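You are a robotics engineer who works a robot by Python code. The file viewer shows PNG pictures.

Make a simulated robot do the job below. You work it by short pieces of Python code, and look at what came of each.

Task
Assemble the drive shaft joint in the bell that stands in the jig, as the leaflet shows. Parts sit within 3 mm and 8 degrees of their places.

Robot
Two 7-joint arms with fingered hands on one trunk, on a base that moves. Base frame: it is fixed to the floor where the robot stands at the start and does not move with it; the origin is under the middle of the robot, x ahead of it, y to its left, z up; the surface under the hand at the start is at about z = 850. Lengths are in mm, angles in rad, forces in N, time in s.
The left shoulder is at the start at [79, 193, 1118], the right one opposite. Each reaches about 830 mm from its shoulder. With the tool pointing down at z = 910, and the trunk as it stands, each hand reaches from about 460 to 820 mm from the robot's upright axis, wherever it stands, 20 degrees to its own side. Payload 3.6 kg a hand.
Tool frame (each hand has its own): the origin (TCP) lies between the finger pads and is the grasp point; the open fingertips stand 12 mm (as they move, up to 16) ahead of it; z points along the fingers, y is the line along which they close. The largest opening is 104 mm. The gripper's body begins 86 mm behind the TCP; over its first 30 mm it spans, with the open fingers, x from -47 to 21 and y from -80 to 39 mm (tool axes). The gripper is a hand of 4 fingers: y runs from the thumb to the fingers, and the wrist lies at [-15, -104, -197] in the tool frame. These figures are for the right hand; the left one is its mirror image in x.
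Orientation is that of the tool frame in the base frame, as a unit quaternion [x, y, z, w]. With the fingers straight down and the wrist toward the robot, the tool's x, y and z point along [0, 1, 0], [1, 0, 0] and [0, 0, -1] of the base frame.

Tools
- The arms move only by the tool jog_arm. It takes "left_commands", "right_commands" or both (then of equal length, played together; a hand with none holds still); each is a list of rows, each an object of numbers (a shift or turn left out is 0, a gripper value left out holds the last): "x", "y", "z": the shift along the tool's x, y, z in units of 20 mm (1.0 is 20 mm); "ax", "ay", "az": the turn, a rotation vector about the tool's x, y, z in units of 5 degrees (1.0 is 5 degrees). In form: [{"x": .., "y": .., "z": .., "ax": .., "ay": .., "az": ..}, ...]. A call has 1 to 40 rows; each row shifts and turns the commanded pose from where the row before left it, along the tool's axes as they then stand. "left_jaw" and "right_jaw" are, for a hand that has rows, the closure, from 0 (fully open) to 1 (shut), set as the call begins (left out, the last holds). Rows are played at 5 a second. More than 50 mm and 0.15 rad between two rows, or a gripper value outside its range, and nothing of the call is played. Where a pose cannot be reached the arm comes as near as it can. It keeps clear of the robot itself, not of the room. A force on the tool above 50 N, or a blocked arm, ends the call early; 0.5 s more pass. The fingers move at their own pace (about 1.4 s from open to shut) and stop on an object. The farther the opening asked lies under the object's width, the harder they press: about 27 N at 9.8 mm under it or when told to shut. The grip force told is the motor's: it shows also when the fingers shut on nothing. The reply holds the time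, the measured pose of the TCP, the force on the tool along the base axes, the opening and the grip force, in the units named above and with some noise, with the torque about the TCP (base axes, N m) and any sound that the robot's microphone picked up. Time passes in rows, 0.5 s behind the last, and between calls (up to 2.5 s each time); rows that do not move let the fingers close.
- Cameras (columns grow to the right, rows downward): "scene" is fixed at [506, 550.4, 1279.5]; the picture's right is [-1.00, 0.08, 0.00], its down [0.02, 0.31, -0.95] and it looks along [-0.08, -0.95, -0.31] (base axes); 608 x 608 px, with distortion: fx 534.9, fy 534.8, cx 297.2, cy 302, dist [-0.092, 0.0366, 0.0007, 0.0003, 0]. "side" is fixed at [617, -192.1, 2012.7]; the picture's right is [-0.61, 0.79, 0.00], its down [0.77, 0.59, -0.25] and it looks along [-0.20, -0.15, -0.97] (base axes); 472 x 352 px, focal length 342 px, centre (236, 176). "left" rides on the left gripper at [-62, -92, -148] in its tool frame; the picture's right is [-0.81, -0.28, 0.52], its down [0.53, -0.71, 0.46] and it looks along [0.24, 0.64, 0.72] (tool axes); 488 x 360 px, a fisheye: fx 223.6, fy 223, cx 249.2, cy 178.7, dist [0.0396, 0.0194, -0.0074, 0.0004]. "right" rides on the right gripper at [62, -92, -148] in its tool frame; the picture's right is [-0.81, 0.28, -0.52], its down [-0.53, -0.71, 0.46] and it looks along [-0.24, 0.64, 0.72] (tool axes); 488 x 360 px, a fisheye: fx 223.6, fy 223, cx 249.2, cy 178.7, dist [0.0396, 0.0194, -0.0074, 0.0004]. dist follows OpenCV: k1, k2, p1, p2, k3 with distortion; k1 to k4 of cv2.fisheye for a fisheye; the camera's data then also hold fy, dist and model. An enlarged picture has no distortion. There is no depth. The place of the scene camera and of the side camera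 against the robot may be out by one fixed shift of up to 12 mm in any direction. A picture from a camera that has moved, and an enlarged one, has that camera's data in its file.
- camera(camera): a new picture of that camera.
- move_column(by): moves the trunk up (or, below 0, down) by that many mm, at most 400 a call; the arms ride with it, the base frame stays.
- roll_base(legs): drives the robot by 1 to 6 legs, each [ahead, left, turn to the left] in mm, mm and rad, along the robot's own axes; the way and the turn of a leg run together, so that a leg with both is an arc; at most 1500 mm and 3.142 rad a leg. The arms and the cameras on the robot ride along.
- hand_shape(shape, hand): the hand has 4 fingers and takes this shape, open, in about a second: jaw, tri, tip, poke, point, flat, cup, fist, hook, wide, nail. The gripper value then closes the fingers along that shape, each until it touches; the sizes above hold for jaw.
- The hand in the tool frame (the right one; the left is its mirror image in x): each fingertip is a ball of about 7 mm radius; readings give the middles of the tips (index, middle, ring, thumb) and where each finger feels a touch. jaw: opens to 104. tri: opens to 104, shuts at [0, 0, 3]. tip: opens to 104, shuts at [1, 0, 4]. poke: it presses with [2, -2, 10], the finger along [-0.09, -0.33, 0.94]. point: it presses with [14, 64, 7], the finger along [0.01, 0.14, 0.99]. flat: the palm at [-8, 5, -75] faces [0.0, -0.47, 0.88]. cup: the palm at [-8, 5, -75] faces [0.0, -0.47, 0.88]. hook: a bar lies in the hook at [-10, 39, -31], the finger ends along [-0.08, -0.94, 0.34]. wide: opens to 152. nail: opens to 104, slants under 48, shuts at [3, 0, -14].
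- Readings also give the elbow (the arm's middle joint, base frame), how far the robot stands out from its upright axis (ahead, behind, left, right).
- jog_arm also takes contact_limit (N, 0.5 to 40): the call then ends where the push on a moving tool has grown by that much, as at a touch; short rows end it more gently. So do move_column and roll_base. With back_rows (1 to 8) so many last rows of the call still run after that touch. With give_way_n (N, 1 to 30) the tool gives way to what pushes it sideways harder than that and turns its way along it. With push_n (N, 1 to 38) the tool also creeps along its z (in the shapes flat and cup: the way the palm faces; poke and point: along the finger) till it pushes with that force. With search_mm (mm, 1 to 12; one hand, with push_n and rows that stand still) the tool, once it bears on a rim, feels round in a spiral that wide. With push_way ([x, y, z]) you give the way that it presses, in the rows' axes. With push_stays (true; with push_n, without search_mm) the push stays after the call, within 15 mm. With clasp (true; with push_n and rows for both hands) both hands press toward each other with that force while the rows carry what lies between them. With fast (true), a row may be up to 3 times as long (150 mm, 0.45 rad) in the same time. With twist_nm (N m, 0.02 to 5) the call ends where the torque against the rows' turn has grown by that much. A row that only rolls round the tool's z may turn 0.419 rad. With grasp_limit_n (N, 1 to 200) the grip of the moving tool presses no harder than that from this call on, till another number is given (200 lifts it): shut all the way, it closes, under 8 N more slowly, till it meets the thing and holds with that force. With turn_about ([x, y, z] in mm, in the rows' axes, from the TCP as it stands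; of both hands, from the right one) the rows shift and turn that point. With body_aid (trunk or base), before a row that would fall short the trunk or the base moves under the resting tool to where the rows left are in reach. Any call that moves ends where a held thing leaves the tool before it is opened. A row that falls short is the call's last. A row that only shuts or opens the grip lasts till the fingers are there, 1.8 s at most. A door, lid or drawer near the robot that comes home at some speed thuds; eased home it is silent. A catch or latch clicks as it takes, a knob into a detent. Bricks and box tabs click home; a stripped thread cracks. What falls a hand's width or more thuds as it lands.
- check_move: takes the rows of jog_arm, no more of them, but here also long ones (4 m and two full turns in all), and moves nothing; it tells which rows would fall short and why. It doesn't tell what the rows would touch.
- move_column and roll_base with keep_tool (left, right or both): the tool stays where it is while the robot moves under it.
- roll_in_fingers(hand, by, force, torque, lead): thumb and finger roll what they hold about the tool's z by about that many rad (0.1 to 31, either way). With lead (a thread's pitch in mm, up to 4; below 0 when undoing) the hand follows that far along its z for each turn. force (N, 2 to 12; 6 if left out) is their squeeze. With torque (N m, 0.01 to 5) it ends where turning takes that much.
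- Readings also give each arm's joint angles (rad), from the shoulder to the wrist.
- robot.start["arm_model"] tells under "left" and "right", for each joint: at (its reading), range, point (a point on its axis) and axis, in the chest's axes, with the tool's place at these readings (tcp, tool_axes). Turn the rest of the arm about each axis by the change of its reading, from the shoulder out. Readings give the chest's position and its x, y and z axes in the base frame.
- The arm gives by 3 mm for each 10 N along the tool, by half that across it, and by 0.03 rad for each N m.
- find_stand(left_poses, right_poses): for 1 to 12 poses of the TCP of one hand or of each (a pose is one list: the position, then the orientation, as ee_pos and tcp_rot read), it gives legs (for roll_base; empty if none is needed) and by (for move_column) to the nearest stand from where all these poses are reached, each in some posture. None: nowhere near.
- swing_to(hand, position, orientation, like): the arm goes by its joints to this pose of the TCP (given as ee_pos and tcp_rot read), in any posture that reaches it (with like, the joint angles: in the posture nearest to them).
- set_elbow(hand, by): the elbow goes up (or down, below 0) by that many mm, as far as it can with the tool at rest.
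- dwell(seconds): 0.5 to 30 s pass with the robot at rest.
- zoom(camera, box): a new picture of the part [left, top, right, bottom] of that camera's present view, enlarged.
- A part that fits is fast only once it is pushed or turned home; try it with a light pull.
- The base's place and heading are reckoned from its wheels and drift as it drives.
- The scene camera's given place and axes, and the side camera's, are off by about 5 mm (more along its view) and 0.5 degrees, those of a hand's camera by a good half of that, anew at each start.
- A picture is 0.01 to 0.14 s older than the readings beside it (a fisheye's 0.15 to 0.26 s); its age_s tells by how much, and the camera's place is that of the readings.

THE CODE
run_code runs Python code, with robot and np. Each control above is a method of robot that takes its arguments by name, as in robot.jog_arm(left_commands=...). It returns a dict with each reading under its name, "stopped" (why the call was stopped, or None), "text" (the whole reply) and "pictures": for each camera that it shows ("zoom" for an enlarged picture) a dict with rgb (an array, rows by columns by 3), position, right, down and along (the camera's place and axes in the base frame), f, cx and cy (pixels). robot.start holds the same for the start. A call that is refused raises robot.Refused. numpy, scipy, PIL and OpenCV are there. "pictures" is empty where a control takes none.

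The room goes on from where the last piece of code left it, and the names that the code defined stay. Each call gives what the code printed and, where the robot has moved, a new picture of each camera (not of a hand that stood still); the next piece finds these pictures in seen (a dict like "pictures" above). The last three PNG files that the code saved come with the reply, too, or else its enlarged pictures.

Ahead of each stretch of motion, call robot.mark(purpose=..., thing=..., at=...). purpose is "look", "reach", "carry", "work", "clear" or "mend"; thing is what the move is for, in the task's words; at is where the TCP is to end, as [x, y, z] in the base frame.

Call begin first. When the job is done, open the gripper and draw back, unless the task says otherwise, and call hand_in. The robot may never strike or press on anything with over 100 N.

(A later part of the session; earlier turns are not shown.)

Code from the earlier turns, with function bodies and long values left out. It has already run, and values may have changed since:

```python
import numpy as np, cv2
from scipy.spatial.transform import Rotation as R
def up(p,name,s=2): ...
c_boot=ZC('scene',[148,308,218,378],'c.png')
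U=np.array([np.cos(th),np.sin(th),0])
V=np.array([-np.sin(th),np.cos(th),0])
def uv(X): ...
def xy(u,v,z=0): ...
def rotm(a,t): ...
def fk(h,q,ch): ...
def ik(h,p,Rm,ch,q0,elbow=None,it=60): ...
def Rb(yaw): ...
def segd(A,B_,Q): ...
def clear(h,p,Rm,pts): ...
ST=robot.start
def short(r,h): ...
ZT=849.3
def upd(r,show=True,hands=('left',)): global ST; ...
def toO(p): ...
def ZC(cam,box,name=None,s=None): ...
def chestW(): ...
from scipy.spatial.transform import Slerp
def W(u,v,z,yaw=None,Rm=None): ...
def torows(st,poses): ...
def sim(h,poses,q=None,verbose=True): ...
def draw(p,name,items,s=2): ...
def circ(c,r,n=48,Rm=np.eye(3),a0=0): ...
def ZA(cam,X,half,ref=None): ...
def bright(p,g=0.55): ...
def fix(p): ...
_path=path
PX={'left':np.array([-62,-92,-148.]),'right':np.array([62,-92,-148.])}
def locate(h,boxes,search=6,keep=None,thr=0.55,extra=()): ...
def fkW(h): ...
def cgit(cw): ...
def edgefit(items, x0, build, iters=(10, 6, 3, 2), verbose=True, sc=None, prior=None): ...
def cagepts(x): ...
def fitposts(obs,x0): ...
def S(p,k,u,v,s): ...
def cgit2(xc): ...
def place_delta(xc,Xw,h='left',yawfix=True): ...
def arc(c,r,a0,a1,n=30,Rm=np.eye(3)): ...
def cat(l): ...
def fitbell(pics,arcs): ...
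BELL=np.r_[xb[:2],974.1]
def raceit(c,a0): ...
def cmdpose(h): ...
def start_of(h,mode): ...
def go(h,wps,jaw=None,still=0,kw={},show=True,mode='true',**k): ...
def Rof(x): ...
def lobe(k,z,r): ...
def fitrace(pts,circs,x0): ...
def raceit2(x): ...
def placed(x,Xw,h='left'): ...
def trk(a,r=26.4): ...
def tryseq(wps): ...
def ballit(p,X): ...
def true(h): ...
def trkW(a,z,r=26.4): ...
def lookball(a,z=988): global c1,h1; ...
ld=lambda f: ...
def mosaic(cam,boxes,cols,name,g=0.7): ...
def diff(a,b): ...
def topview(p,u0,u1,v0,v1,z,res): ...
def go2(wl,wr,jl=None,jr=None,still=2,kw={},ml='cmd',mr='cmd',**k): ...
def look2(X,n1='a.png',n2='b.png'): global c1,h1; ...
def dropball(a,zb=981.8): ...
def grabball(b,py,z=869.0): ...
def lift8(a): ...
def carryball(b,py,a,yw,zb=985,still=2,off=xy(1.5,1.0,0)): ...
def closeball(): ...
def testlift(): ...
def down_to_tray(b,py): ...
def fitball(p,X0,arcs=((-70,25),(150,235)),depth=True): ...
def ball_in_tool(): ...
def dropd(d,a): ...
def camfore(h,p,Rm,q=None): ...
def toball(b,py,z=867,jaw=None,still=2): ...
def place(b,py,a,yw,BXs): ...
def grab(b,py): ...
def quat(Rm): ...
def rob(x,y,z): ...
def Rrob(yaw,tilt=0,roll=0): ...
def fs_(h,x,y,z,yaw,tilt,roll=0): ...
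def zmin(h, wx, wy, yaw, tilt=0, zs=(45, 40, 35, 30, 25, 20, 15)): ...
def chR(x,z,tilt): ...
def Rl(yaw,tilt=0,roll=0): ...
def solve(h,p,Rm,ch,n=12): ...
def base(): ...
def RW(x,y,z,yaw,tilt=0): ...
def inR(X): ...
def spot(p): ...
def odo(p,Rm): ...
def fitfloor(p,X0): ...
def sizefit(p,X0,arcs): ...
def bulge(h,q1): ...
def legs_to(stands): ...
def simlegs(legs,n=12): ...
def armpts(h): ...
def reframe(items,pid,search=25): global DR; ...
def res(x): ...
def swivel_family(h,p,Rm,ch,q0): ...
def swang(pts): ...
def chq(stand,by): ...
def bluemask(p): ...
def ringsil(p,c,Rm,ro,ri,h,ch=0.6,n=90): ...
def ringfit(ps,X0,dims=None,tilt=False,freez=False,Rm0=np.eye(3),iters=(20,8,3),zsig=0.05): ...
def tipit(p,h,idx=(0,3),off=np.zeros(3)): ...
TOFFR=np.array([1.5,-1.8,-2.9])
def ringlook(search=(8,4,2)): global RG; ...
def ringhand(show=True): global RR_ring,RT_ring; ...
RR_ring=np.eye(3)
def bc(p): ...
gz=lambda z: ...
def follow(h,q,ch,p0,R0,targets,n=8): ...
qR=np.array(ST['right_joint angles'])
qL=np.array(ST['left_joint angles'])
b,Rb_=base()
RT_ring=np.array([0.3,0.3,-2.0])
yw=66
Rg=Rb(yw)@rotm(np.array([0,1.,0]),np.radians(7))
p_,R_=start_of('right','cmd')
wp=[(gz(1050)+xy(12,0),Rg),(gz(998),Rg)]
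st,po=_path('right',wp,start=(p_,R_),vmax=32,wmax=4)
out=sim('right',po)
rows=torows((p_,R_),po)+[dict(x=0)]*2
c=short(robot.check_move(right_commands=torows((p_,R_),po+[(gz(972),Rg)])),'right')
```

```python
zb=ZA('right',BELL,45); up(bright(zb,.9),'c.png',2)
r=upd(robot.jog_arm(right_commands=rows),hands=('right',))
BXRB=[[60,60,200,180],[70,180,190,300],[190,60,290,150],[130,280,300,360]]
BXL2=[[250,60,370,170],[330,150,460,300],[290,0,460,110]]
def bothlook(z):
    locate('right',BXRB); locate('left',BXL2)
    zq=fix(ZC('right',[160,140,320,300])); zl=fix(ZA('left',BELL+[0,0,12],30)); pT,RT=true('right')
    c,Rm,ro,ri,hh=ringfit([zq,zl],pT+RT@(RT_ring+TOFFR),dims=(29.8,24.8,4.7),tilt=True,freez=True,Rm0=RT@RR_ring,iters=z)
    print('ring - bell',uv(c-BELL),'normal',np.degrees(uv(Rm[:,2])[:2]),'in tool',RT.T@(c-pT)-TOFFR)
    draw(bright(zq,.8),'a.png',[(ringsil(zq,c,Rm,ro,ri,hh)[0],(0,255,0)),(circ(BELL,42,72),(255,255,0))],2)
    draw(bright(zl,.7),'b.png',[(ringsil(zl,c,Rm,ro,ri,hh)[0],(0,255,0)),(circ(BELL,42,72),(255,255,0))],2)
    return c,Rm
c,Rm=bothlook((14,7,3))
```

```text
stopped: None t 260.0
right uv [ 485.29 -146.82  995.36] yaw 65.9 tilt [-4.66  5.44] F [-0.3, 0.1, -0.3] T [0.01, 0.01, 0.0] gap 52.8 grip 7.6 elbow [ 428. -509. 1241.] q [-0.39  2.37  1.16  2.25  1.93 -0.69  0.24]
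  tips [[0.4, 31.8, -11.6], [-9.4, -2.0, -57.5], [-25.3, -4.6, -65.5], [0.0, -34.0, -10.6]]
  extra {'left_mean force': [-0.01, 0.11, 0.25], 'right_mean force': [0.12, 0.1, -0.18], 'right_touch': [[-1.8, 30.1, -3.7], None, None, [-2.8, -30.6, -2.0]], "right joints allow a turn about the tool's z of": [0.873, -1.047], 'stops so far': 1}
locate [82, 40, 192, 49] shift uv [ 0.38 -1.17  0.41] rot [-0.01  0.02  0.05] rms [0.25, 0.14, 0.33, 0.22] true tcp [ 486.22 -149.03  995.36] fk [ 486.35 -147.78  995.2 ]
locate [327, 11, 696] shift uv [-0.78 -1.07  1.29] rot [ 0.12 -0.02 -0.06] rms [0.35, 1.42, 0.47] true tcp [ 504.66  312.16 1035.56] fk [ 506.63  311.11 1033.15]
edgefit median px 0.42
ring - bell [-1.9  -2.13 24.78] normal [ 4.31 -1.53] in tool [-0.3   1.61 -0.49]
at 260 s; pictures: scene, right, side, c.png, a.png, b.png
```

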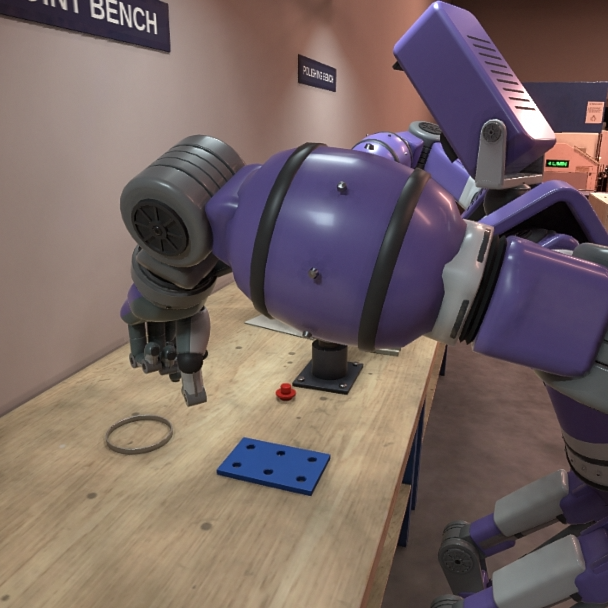

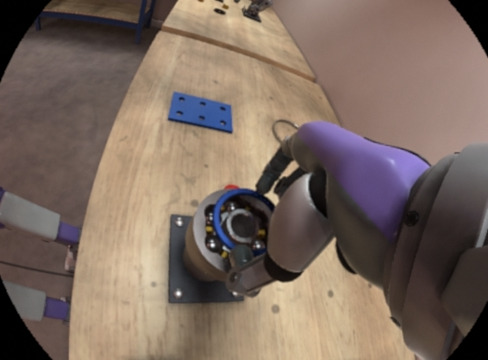

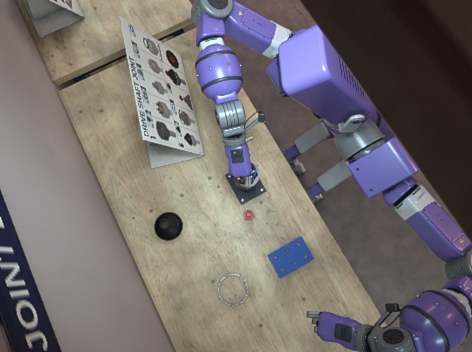

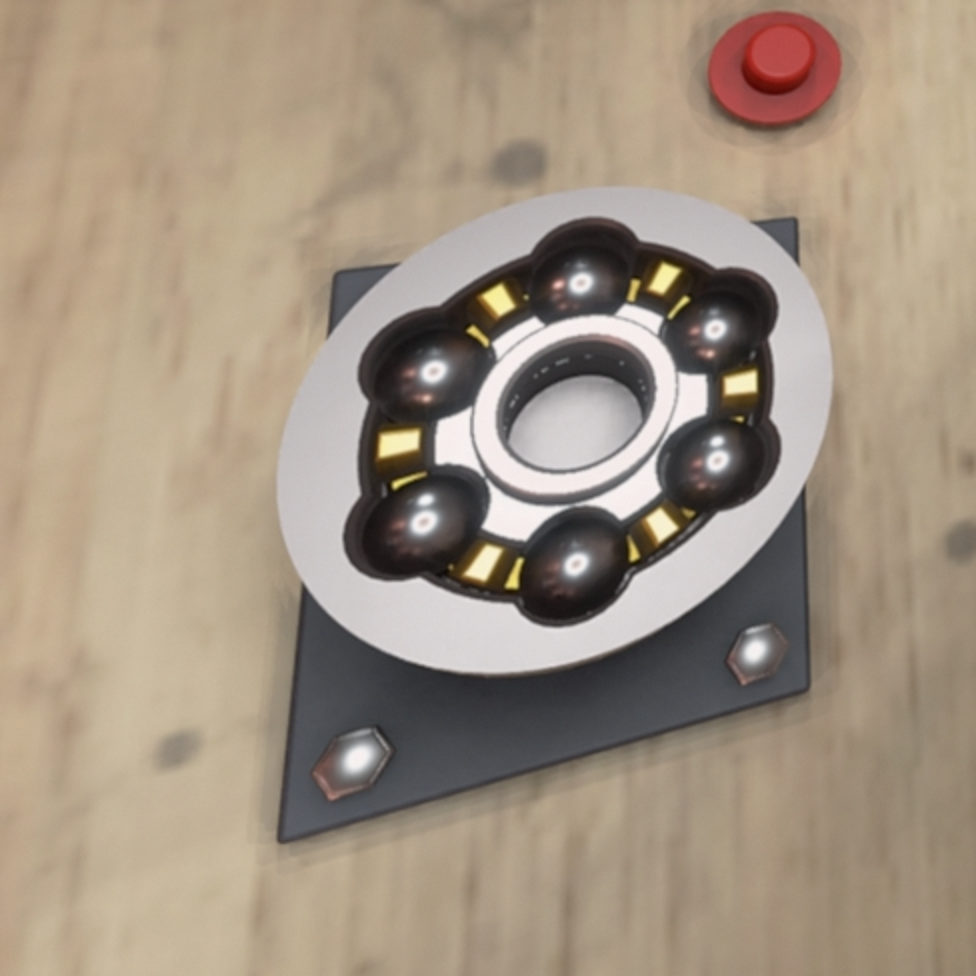

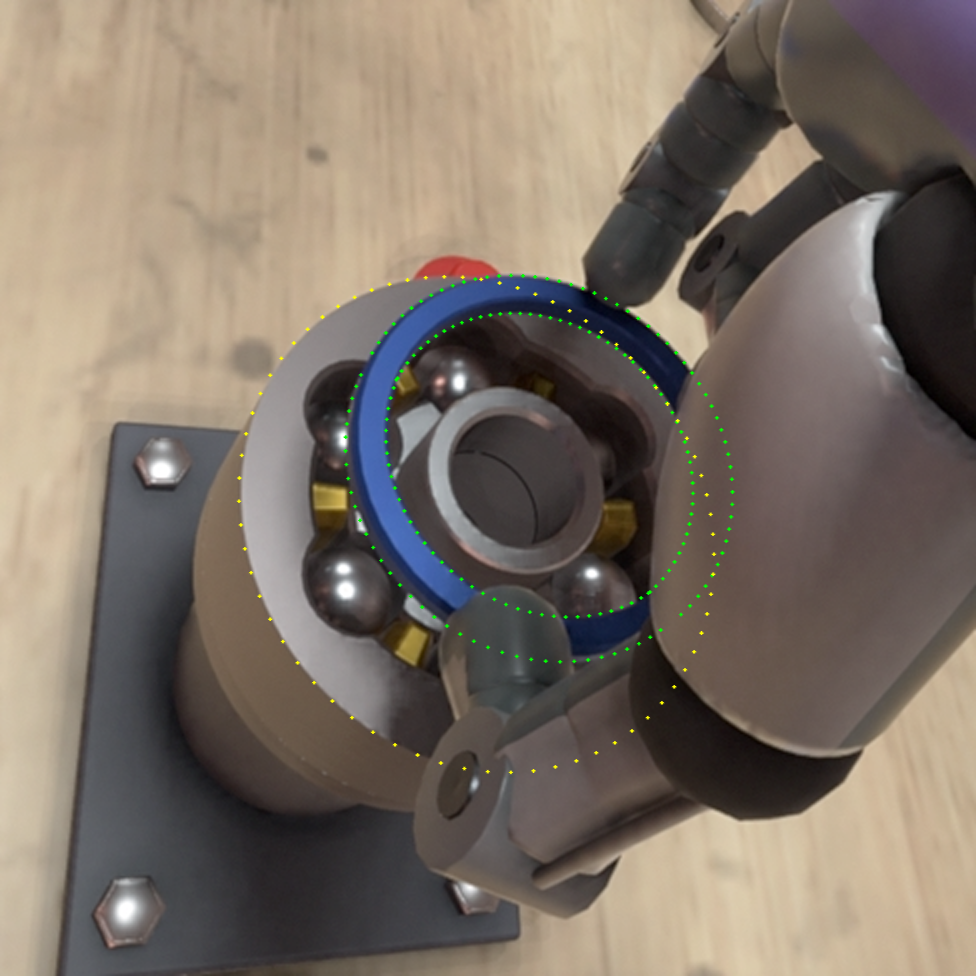

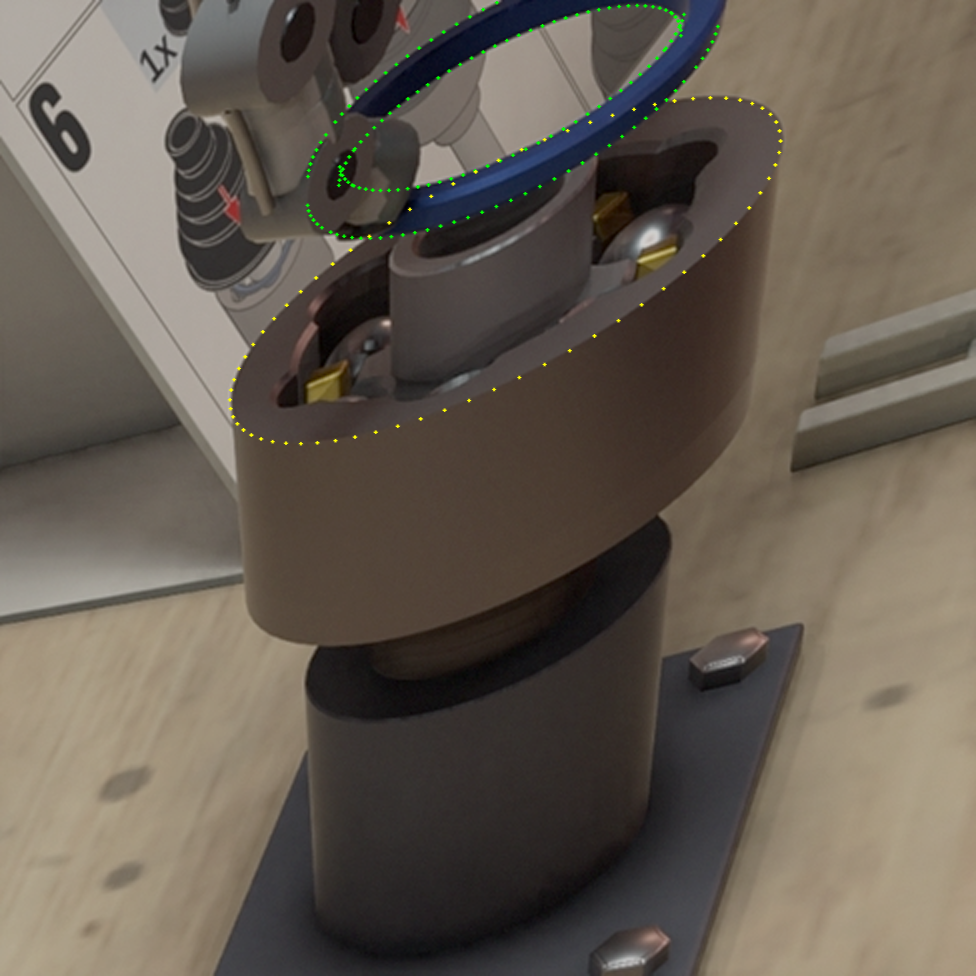

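```python
def movering(c,Rm,zc,k=1.0,n=3,still=2,kw={}):
    pc,Rc_=cmdpose('right'); pT,RT=true('right'); pT=pT+RT@TOFFR
    nn=Rm[:,2]*np.sign(-Rm[2,2]); rv=np.cross(nn,[0,0,-1.])*k
    d=BELL+[0,0,zc]-c; po=[]
    for f,fz in zip(np.minimum(1,np.linspace(0,1,n+1)[1:]*1.6),np.linspace(0,1,n+1)[1:]**0.8):
        Rd=R.from_rotvec(rv*f).as_matrix(); po.append((pc+d*[f,f,fz]+(Rd-np.eye(3))@(pT-c),Rd@Rc_))
    return upd(robot.jog_arm(right_commands=torows((pc,Rc_),po)+[dict(x=0)]*still,**kw),hands=('right',))
RR_ring=true('right')[1].T@Rm; RT_ring=np.array([-0.3,1.6,-0.5])
r=movering(c,Rm,5.5,k=0.8)
c,Rm=bothlook((8,4,2))
```

```text
stopped: None t 261.1
right uv [ 488.39 -145.69  976.26] yaw 66.0 tilt [-7.26  7.4 ] F [0.3, 0.4, -1.0] T [0.04, -0.03, -0.03] gap 52.8 grip 8.3 elbow [ 436. -509. 1230.] q [-0.45  2.37  1.14  2.22  1.94 -0.66  0.2 ]
  tips [[0.4, 31.8, -11.6], [-9.4, -2.0, -57.5], [-25.3, -4.6, -65.5], [0.0, -34.0, -10.6]]
  extra {'left_mean force': [-0.2, 0.56, 0.07], 'right_mean force': [0.31, 0.12, -0.54], 'right_touch': [[-1.6, 30.3, -4.3], None, None, [-3.5, -29.2, -1.7]], "right joints allow a turn about the tool's z of": [0.873, -1.047], 'stops so far': 1}
locate [73, 34, 192, 37] shift uv [ 0.37 -1.85 -0.23] rot [ 0.12 -0.    0.02] rms [0.25, 0.12, 0.28, 0.21] true tcp [ 488.77 -147.28  975.55] fk [ 489.18 -146.27  975.01]
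locate [327, 11, 697] shift uv [-0.81 -1.03  1.38] rot [ 0.12 -0.02 -0.07] rms [0.34, 1.4, 0.48] true tcp [ 504.63  312.19 1035.56] fk [ 506.62  311.11 1033.13]
edgefit median px 0.27
ring - bell [ 0.86 -0.34  4.94] normal [ 1.04 -0.66] in tool [-0.29  1.7  -0.43]
at 261 s; pictures: scene, right, side, a.png, b.png
```

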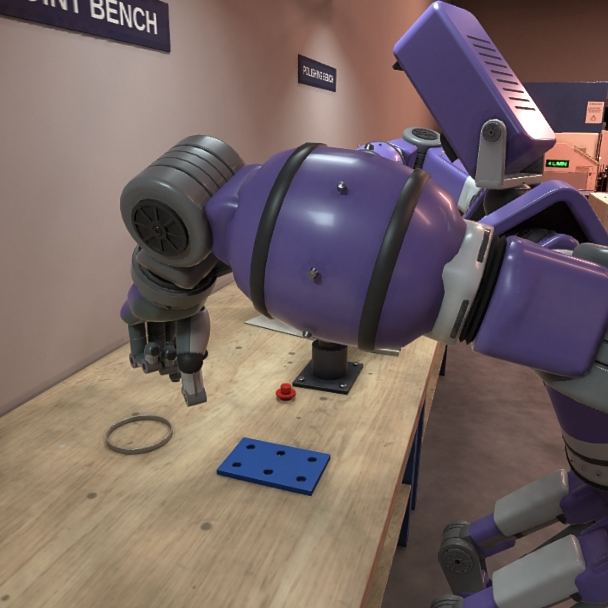

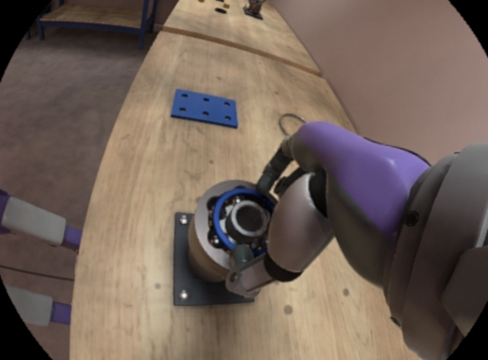

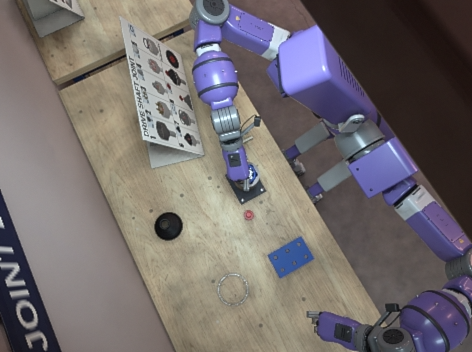

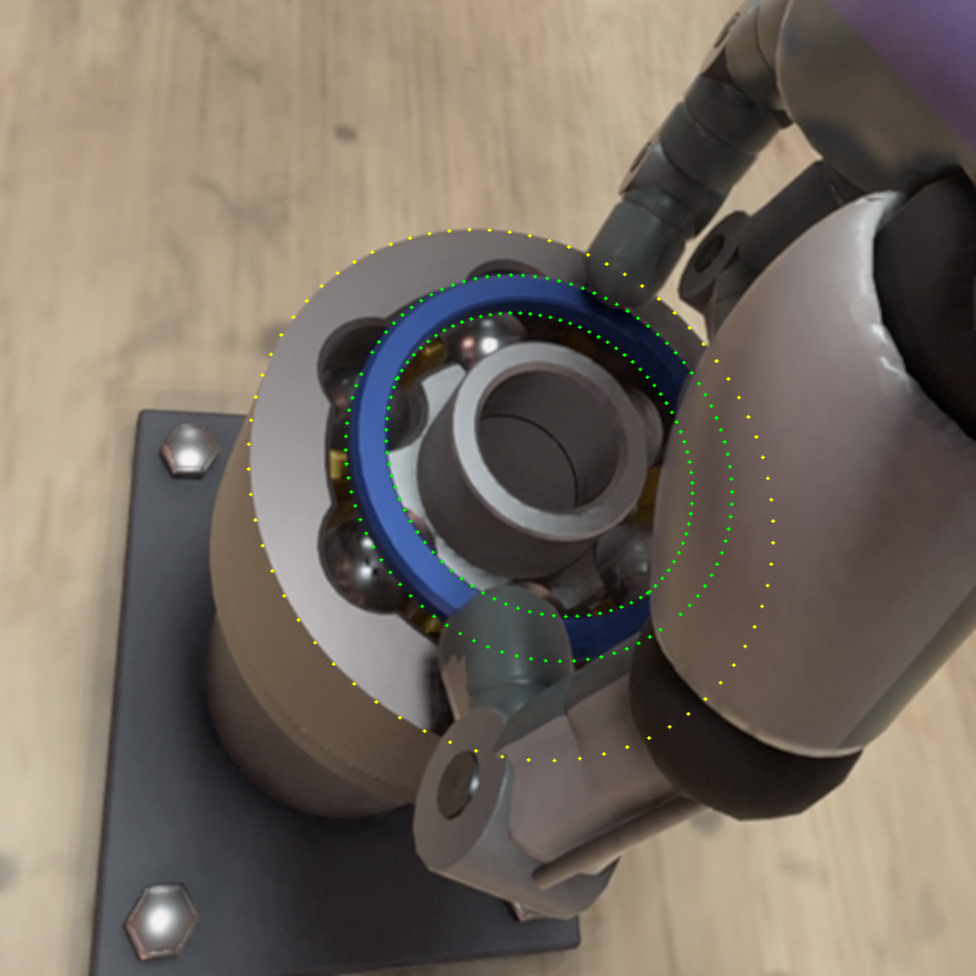

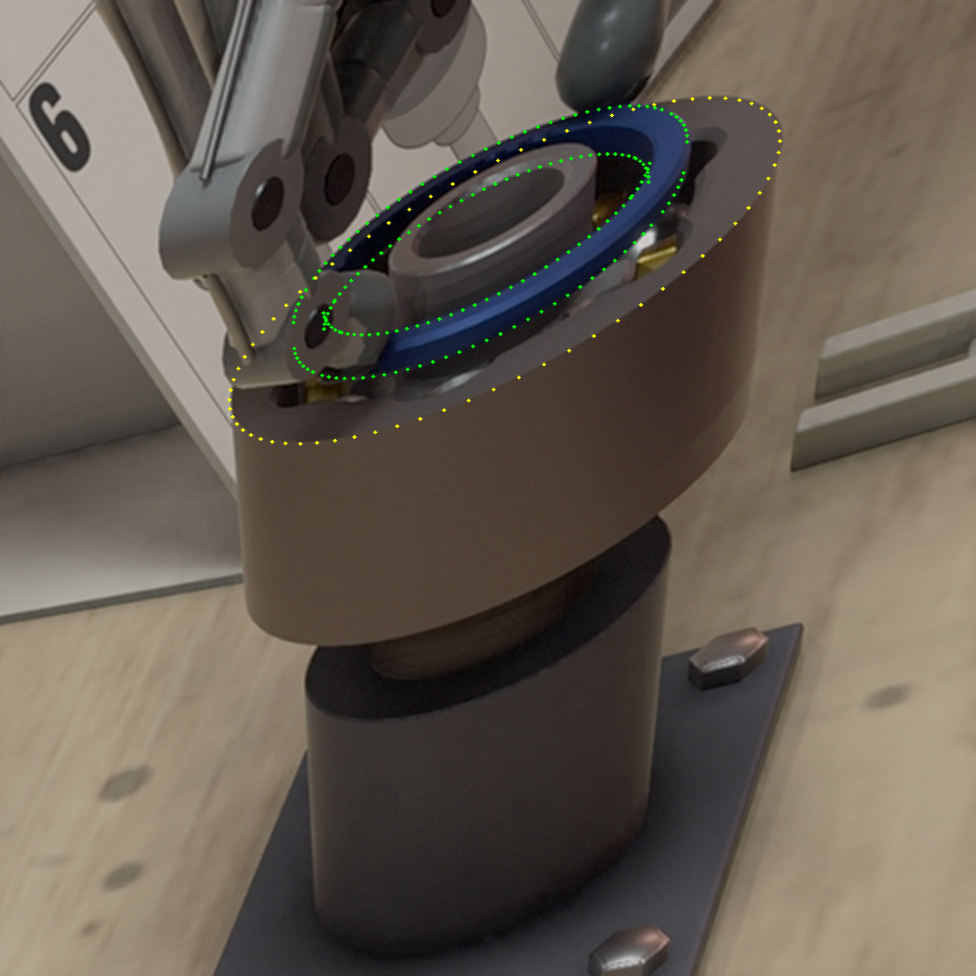

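```python
RR_ring=true('right')[1].T@Rm
pc,Rc_=cmdpose('right'); d=(BELL-c)*[1,1,0]
po=[(pc+d*f-[0,0,z],Rc_) for f,z in [(0.8,1.2),(1,2.2),(1,3.2),(1,4.1),(1,5),(1,5.8),(1,6.6)]]
r=upd(robot.jog_arm(right_commands=torows((pc,Rc_),po),contact_limit=2.5),hands=('right',))
c,Rm=bothlook((8,4,2))
```

```text
stopped: stopped in row 7 (right hand): the force on the tool changed by as much as was asked; the commanded pose now lies on the row's line, as far along as the tool got t 263.1
right uv [ 488.33 -143.66  971.46] yaw 65.9 tilt [-7.06  7.56] F [0.0, -0.5, 0.2] T [0.02, 0.01, 0.02] gap 52.8 grip 8.7 elbow [ 438. -507. 1232.] q [-0.46  2.38  1.13  2.23  1.92 -0.65  0.21]
  tips [[2.3, 31.9, -11.2], [-9.4, -2.0, -57.5], [-25.3, -4.6, -65.5], [0.0, -34.0, -10.6]]
  extra {'right_touch': [[-2.3, 29.1, -4.0], None, None, [-3.0, -29.7, -2.3]], "right joints allow a turn about the tool's z of": [0.873, -1.047], 'stops so far': 1, 'stopped in row 7 (right hand)': "the force on the tool changed by as much as was asked; the commanded pose now lies on the row's line, as far along as the tool got"}
locate [74, 34, 190, 34] shift uv [ 0.59 -1.53 -0.75] rot [0.01 0.01 0.01] rms [0.39, 0.12, 0.24, 0.28] true tcp [ 488.39 -146.26  970.81] fk [ 487.97 -145.25  970.01]
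locate [327, 10, 691] shift uv [-0.66 -1.17  1.08] rot [ 0.12 -0.02 -0.06] rms [0.32, 1.0, 0.46] true tcp [ 504.68  312.02 1035.36] fk [ 506.52  311.1  1033.17]
edgefit median px 0.34
ring - bell [0.28 0.48 0.46] normal [ 1.3 -0.3] in tool [-0.14  1.44 -0.66]
at 263 s; pictures: scene, right, side, a.png, b.png
```

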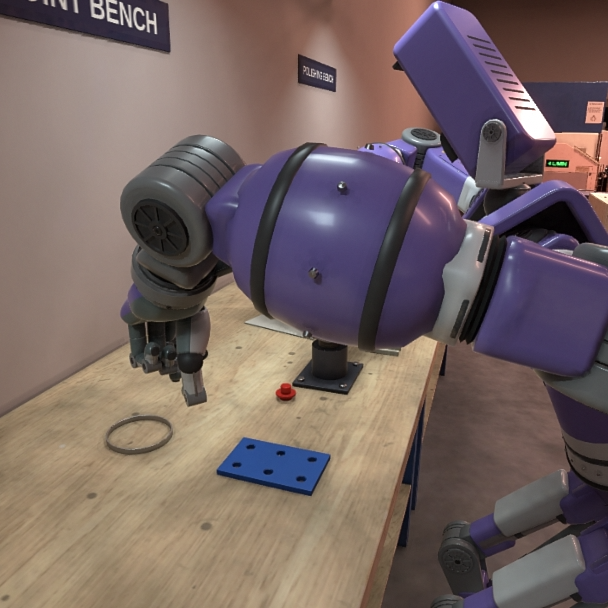

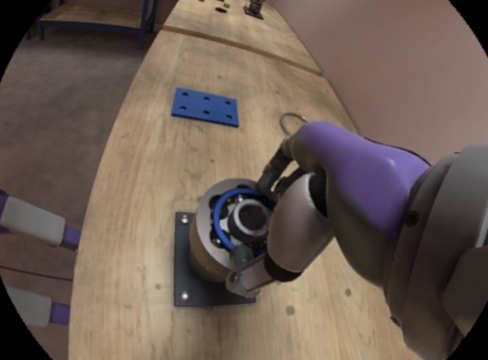

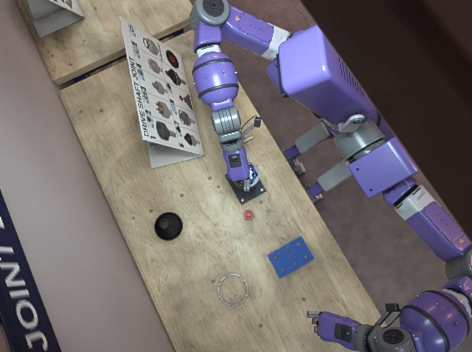

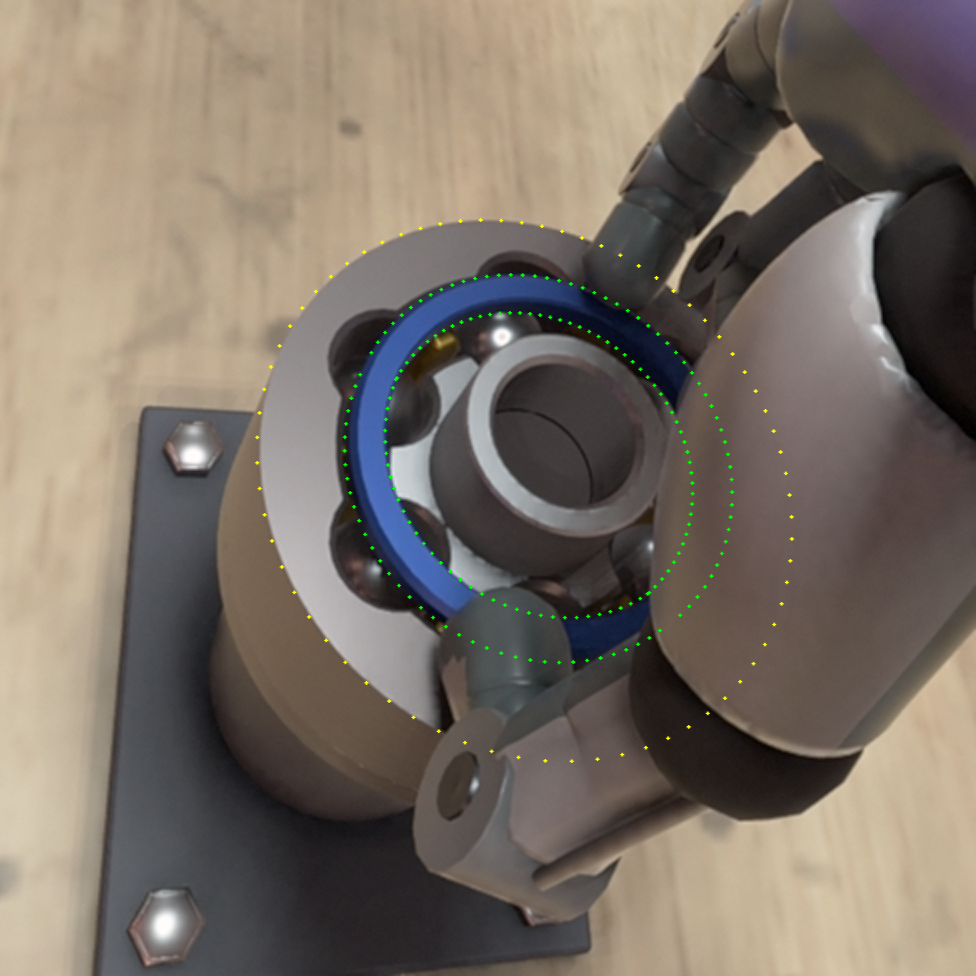

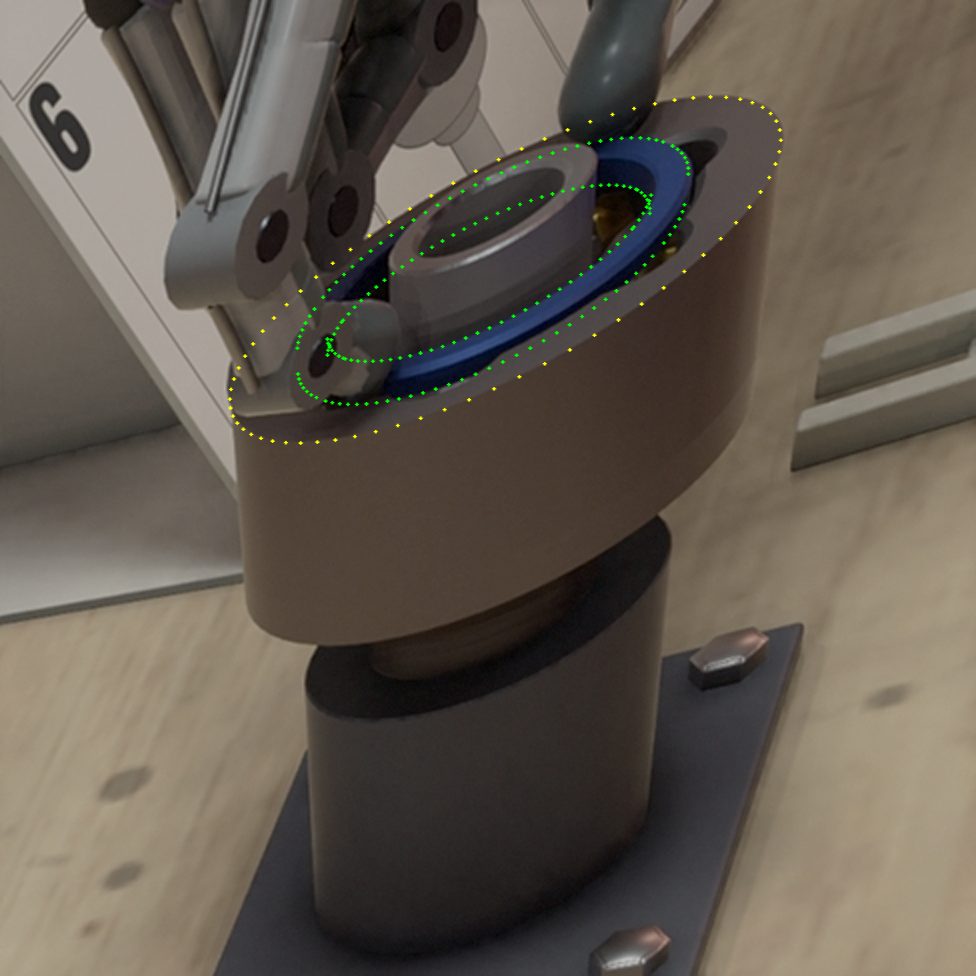

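```python
robot.mark(purpose='clear',thing='blue ring',at=[float(c) for c in toO(BELL+[0,0,60])])
pc,Rc_=cmdpose('right')
po=[(pc+[0,0,z],Rc_) for z in (0.3,1.8,3.3,3.3)]
r=upd(robot.jog_arm(right_commands=torows((pc,Rc_),po),right_jaw=0.45),hands=('right',)); print([l for l in r['text'].split('\n') if 'sound' in l or 'heard' in l])
def seatlook():
    locate('right',BXRB); locate('left',BXL2)
    zq=fix(ZA('right',BELL,70)); zl=fix(ZA('left',BELL+[0,0,12],30))
    c,Rm,ro,ri,hh=ringfit([zq,zl],BELL+[0,0,-3.7],dims=(29.8,24.8,4.7),tilt=True,freez=True,iters=(6,3,2))
    print('ring - bell',uv(c-BELL),'normal',np.degrees(uv(Rm[:,2])[:2]))
    it=[(circ(c+Rm[:,2]*2.35,29.2,60,Rm),(0,255,0)),(circ(c+Rm[:,2]*2.35,25.4,60,Rm),(0,255,0)),(circ(BELL,42,72),(255,255,0))]
    draw(bright(zq,.8),'a.png',it,2); draw(bright(zl,.7),'b.png',it,2)
seatlook()
```

```text
stopped: None t 264.8
right uv [ 488.09 -142.25  975.66] yaw 65.9 tilt [-7.22  7.75] F [1.3, 1.4, 2.6] T [-0.06, 0.06, 0.0] gap 57.0 grip 0.1 elbow [ 435. -507. 1230.] q [-0.45  2.38  1.14  2.22  1.94 -0.66  0.2 ]
  tips [[-0.1, 33.7, -6.7], [-9.4, -2.0, -57.5], [-25.3, -4.6, -65.5], [0.2, -35.0, -7.9]]
  extra {'right_touch': [None, None, None, [-3.7, -33.1, 1.2]], "right joints allow a turn about the tool's z of": [0.873, -1.047], 'stops so far': 1}
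[]
locate [72, 36, 183, 35] shift uv [-0.6  -1.11 -0.49] rot [ 0.1  -0.02  0.03] rms [0.21, 0.17, 0.28, 0.28] true tcp [ 488.23 -145.58  974.88] fk [ 488.78 -144.43  974.71]
locate [328, 11, 700] shift uv [-0.77 -1.1   1.34] rot [ 0.12 -0.02 -0.06] rms [0.35, 1.4, 0.47] true tcp [ 504.65  312.43 1035.42] fk [ 506.54  311.44 1032.67]
edgefit median px 0.47
ring - bell [ 0.27  0.24 -3.21] normal [-0.23  0.12]
at 265 s; pictures: scene, right, side, a.png, b.png
```

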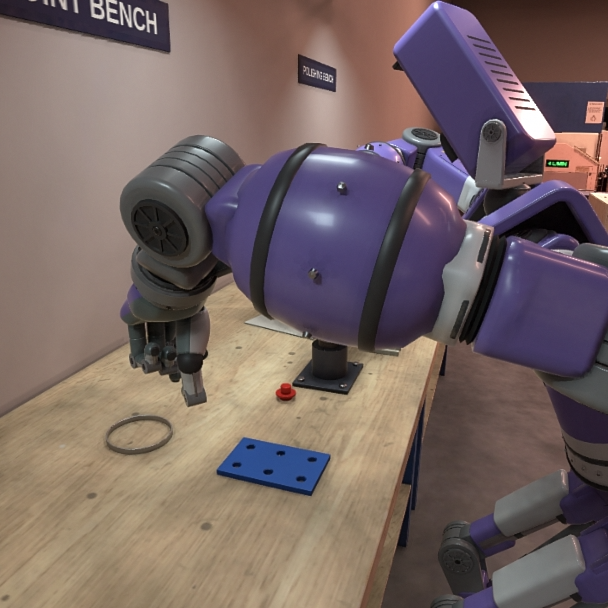

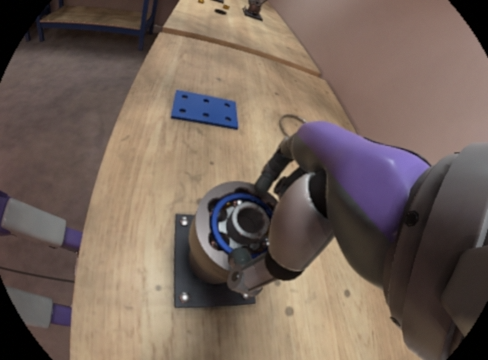

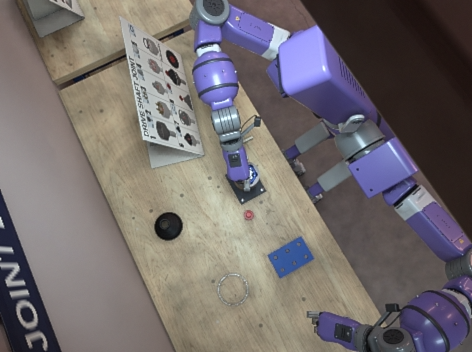

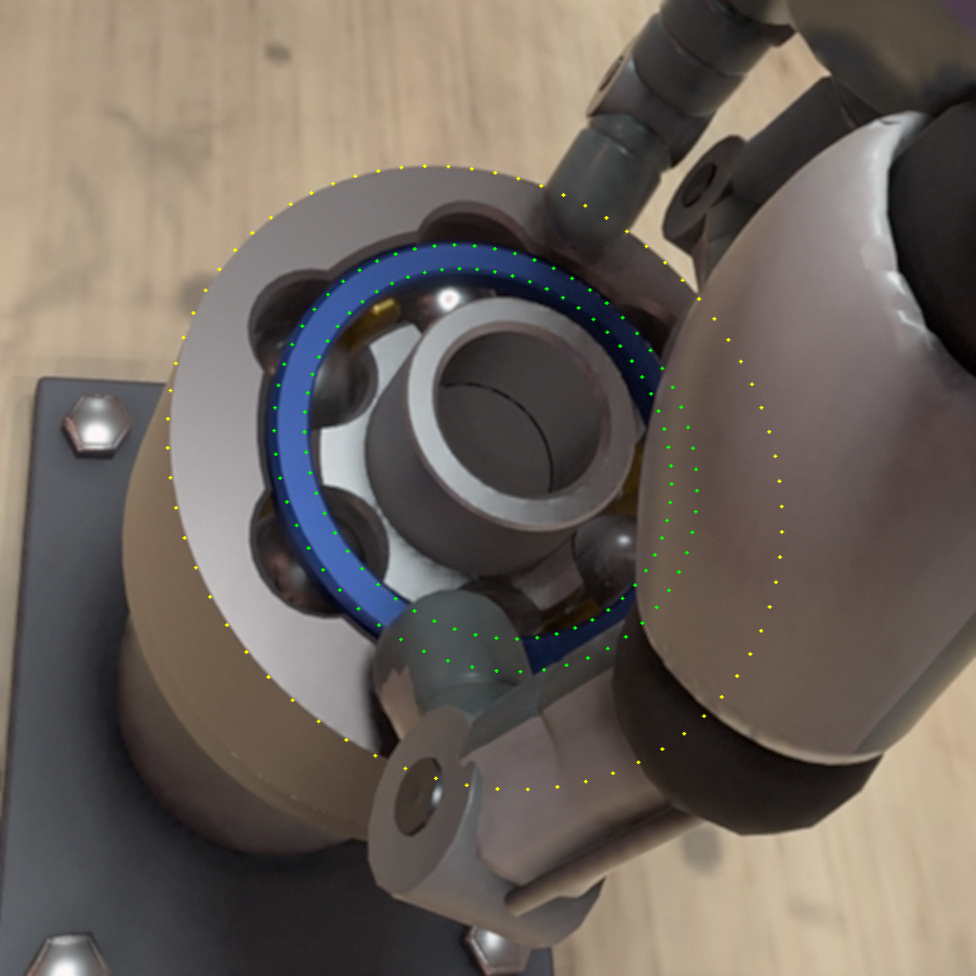

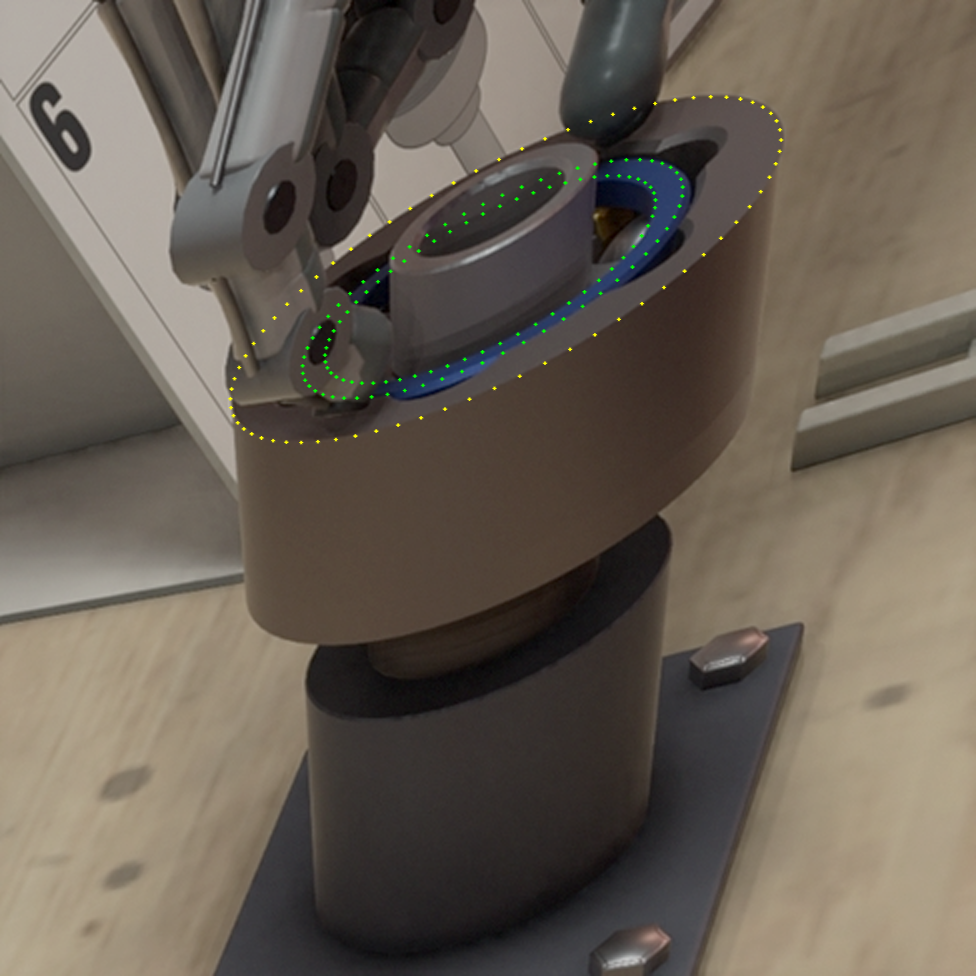

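```python
BOOT=xy(787,-141,ZT); BAND=xy(693,142,ZT); PLUG=xy(533,-43,ZT)
zl=fix(ZA('left',BOOT+[0,0,30],24)); zd=ZA('side',BOOT+[0,0,30],22)
up(bright(zl,.5),'a.png',2); up(bright(zd,.5),'b.png',2)
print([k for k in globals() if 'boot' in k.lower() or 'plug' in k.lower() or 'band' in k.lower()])
p=c_boot; up(bright(p,.5),'c.png',2)
```

```text
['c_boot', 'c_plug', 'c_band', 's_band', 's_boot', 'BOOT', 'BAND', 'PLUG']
at 265 s; pictures: a.png, b.png, c.png
```

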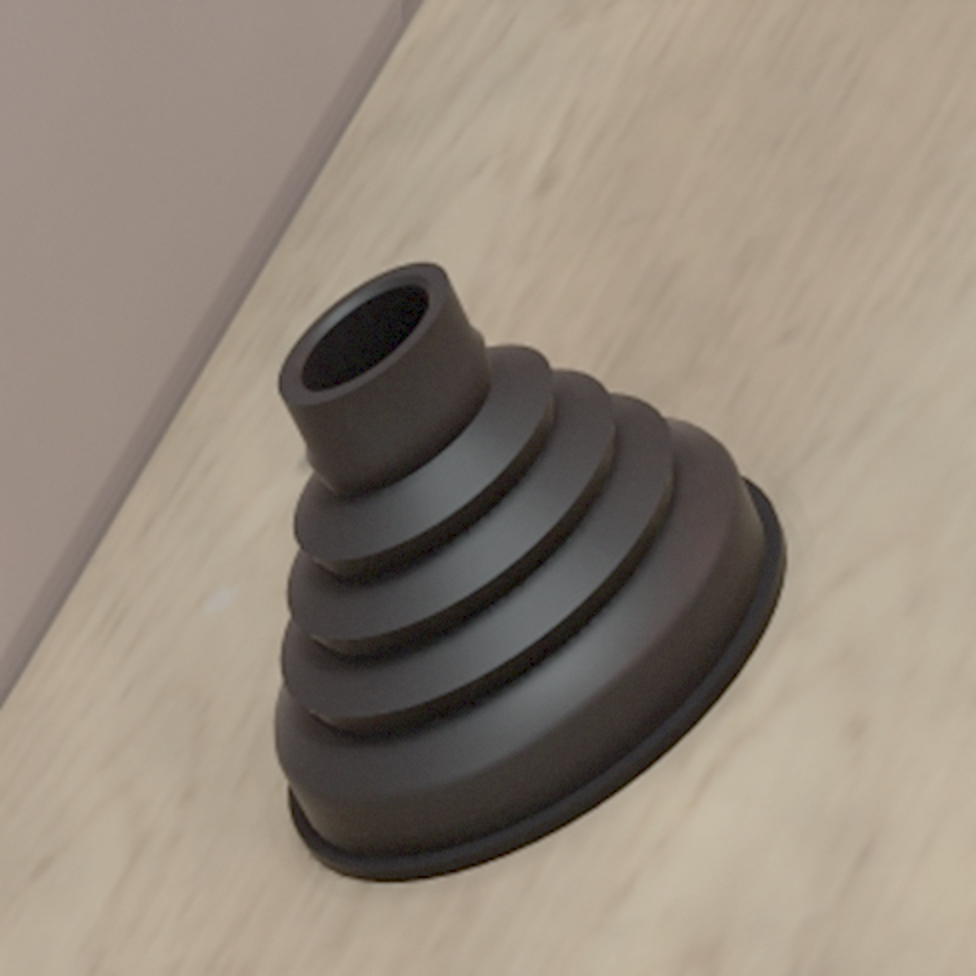

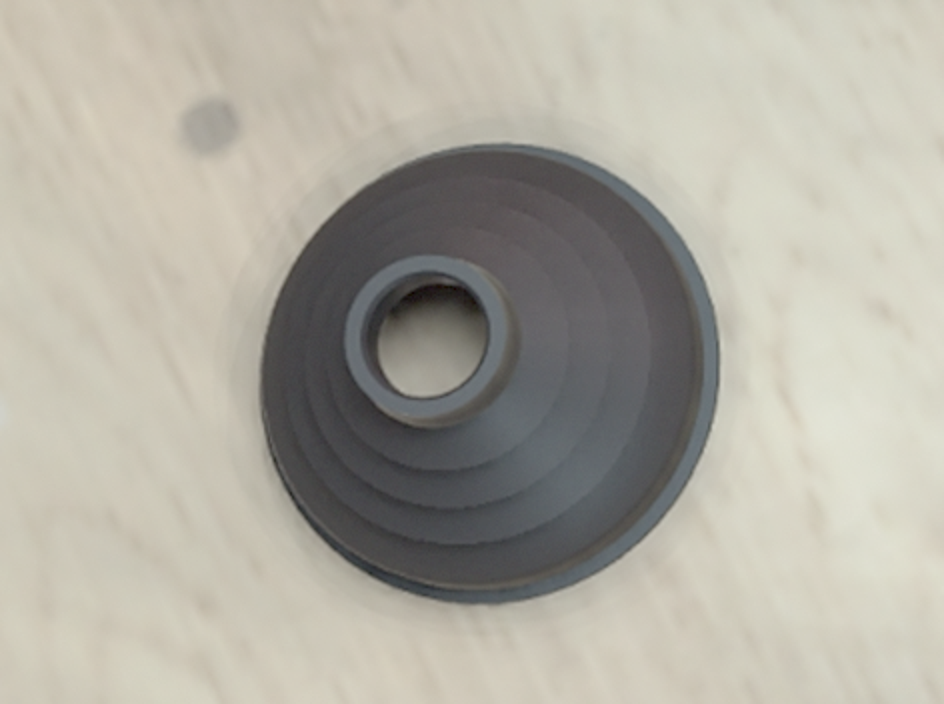

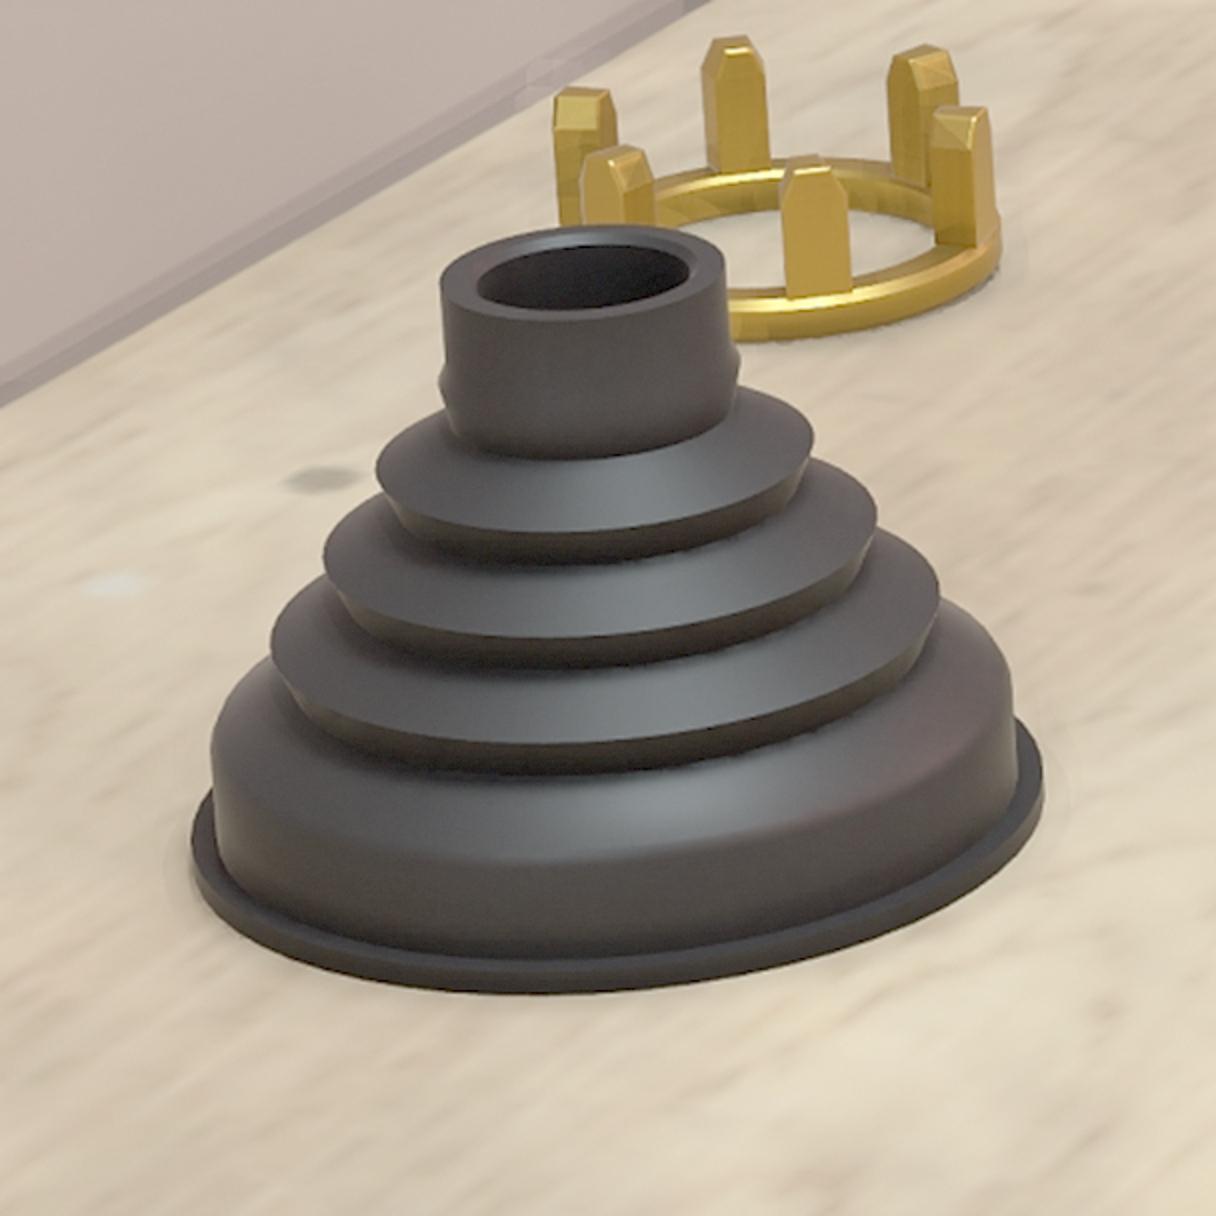

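```python
qR=np.array(ST['right_joint angles']); ch=chestW(); p0,R0=fk('right',qR,ch)[:2]
for yb in (0,15,30):
  for yp in (45,60):
    o=follow('right',qR,ch,p0,R0,[W(500,-146,1010,62),W(787,-141,960,yb),W(787,-141,908,yb),W(770,-141,1000,yb),W(487,-147,1060,yp),W(487,-147,1022,yp),W(487,-147,1075,yp),W(533,-43,866,yp),W(487,-147,1065,yp)])
    print(yb,yp,[(a[0],round(float(a[1][1]),2),round(float(a[1][3]),2),a[3],a[4]) for a in o])
```

```text
0 45 [(0, 2.42, 2.28, 92, 187), (257, 2.57, 1.43, 213, 23), (258, 2.57, 1.44, 211, 3), (254, 2.57, 1.46, 205, 59), (176, 2.41, 2.31, 92, 200), (0, 2.4, 2.38, 92, 186), (0, 2.41, 2.28, 92, 205), (269, 2.57, 2.25, 208, 105), (111, 2.43, 2.31, 92, 182)]
0 60 [(0, 2.42, 2.28, 92, 187), (257, 2.57, 1.43, 213, 23), (258, 2.57, 1.44, 211, 3), (254, 2.57, 1.46, 205, 59), (169, 2.36, 2.25, 92, 220), (0, 2.35, 2.32, 92, 202), (0, 2.37, 2.23, 92, 227), (82, 2.57, 2.21, 115, 100), (66, 2.39, 2.24, 92, 174)]
15 45 [(0, 2.42, 2.28, 92, 187), (213, 2.57, 1.39, 193, 13), (213, 2.57, 1.39, 191, -8), (208, 2.57, 1.43, 184, 50), (137, 2.45, 2.31, 92, 165), (0, 2.43, 2.38, 92, 152), (0, 2.46, 2.28, 92, 170), (101, 2.57, 2.28, 133, 100), (91, 2.43, 2.31, 92, 182)]
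15 60 [(0, 2.42, 2.28, 92, 187), (213, 2.57, 1.39, 193, 13), (213, 2.57, 1.39, 191, -8), (208, 2.57, 1.43, 184, 50), (134, 2.36, 2.25, 92, 209), (0, 2.35, 2.32, 92, 196), (0, 2.37, 2.23, 92, 214), (284, 2.57, 2.14, 207, 105), (65, 2.39, 2.24, 92, 174)]
30 45 [(0, 2.42, 2.28, 92, 187), (171, 2.57, 1.34, 172, 6), (170, 2.57, 1.35, 171, -16), (165, 2.57, 1.38, 163, 45), (104, 2.4, 2.31, 92, 214), (0, 2.39, 2.38, 92, 200), (0, 2.4, 2.28, 92, 220), (269, 2.57, 2.25, 208, 105), (111, 2.43, 2.31, 92, 182)]
30 60 [(0, 2.42, 2.28, 92, 187), (171, 2.57, 1.34, 172, 6), (170, 2.57, 1.35, 171, -16), (165, 2.57, 1.38, 163, 45), (103, 2.37, 2.25, 92, 197), (0, 2.35, 2.32, 92, 184), (0, 2.37, 2.23, 92, 202), (284, 2.57, 2.14, 207, 105), (65, 2.39, 2.24, 92, 174)]
at 265 s; pictures: none, as the robot has not moved
```

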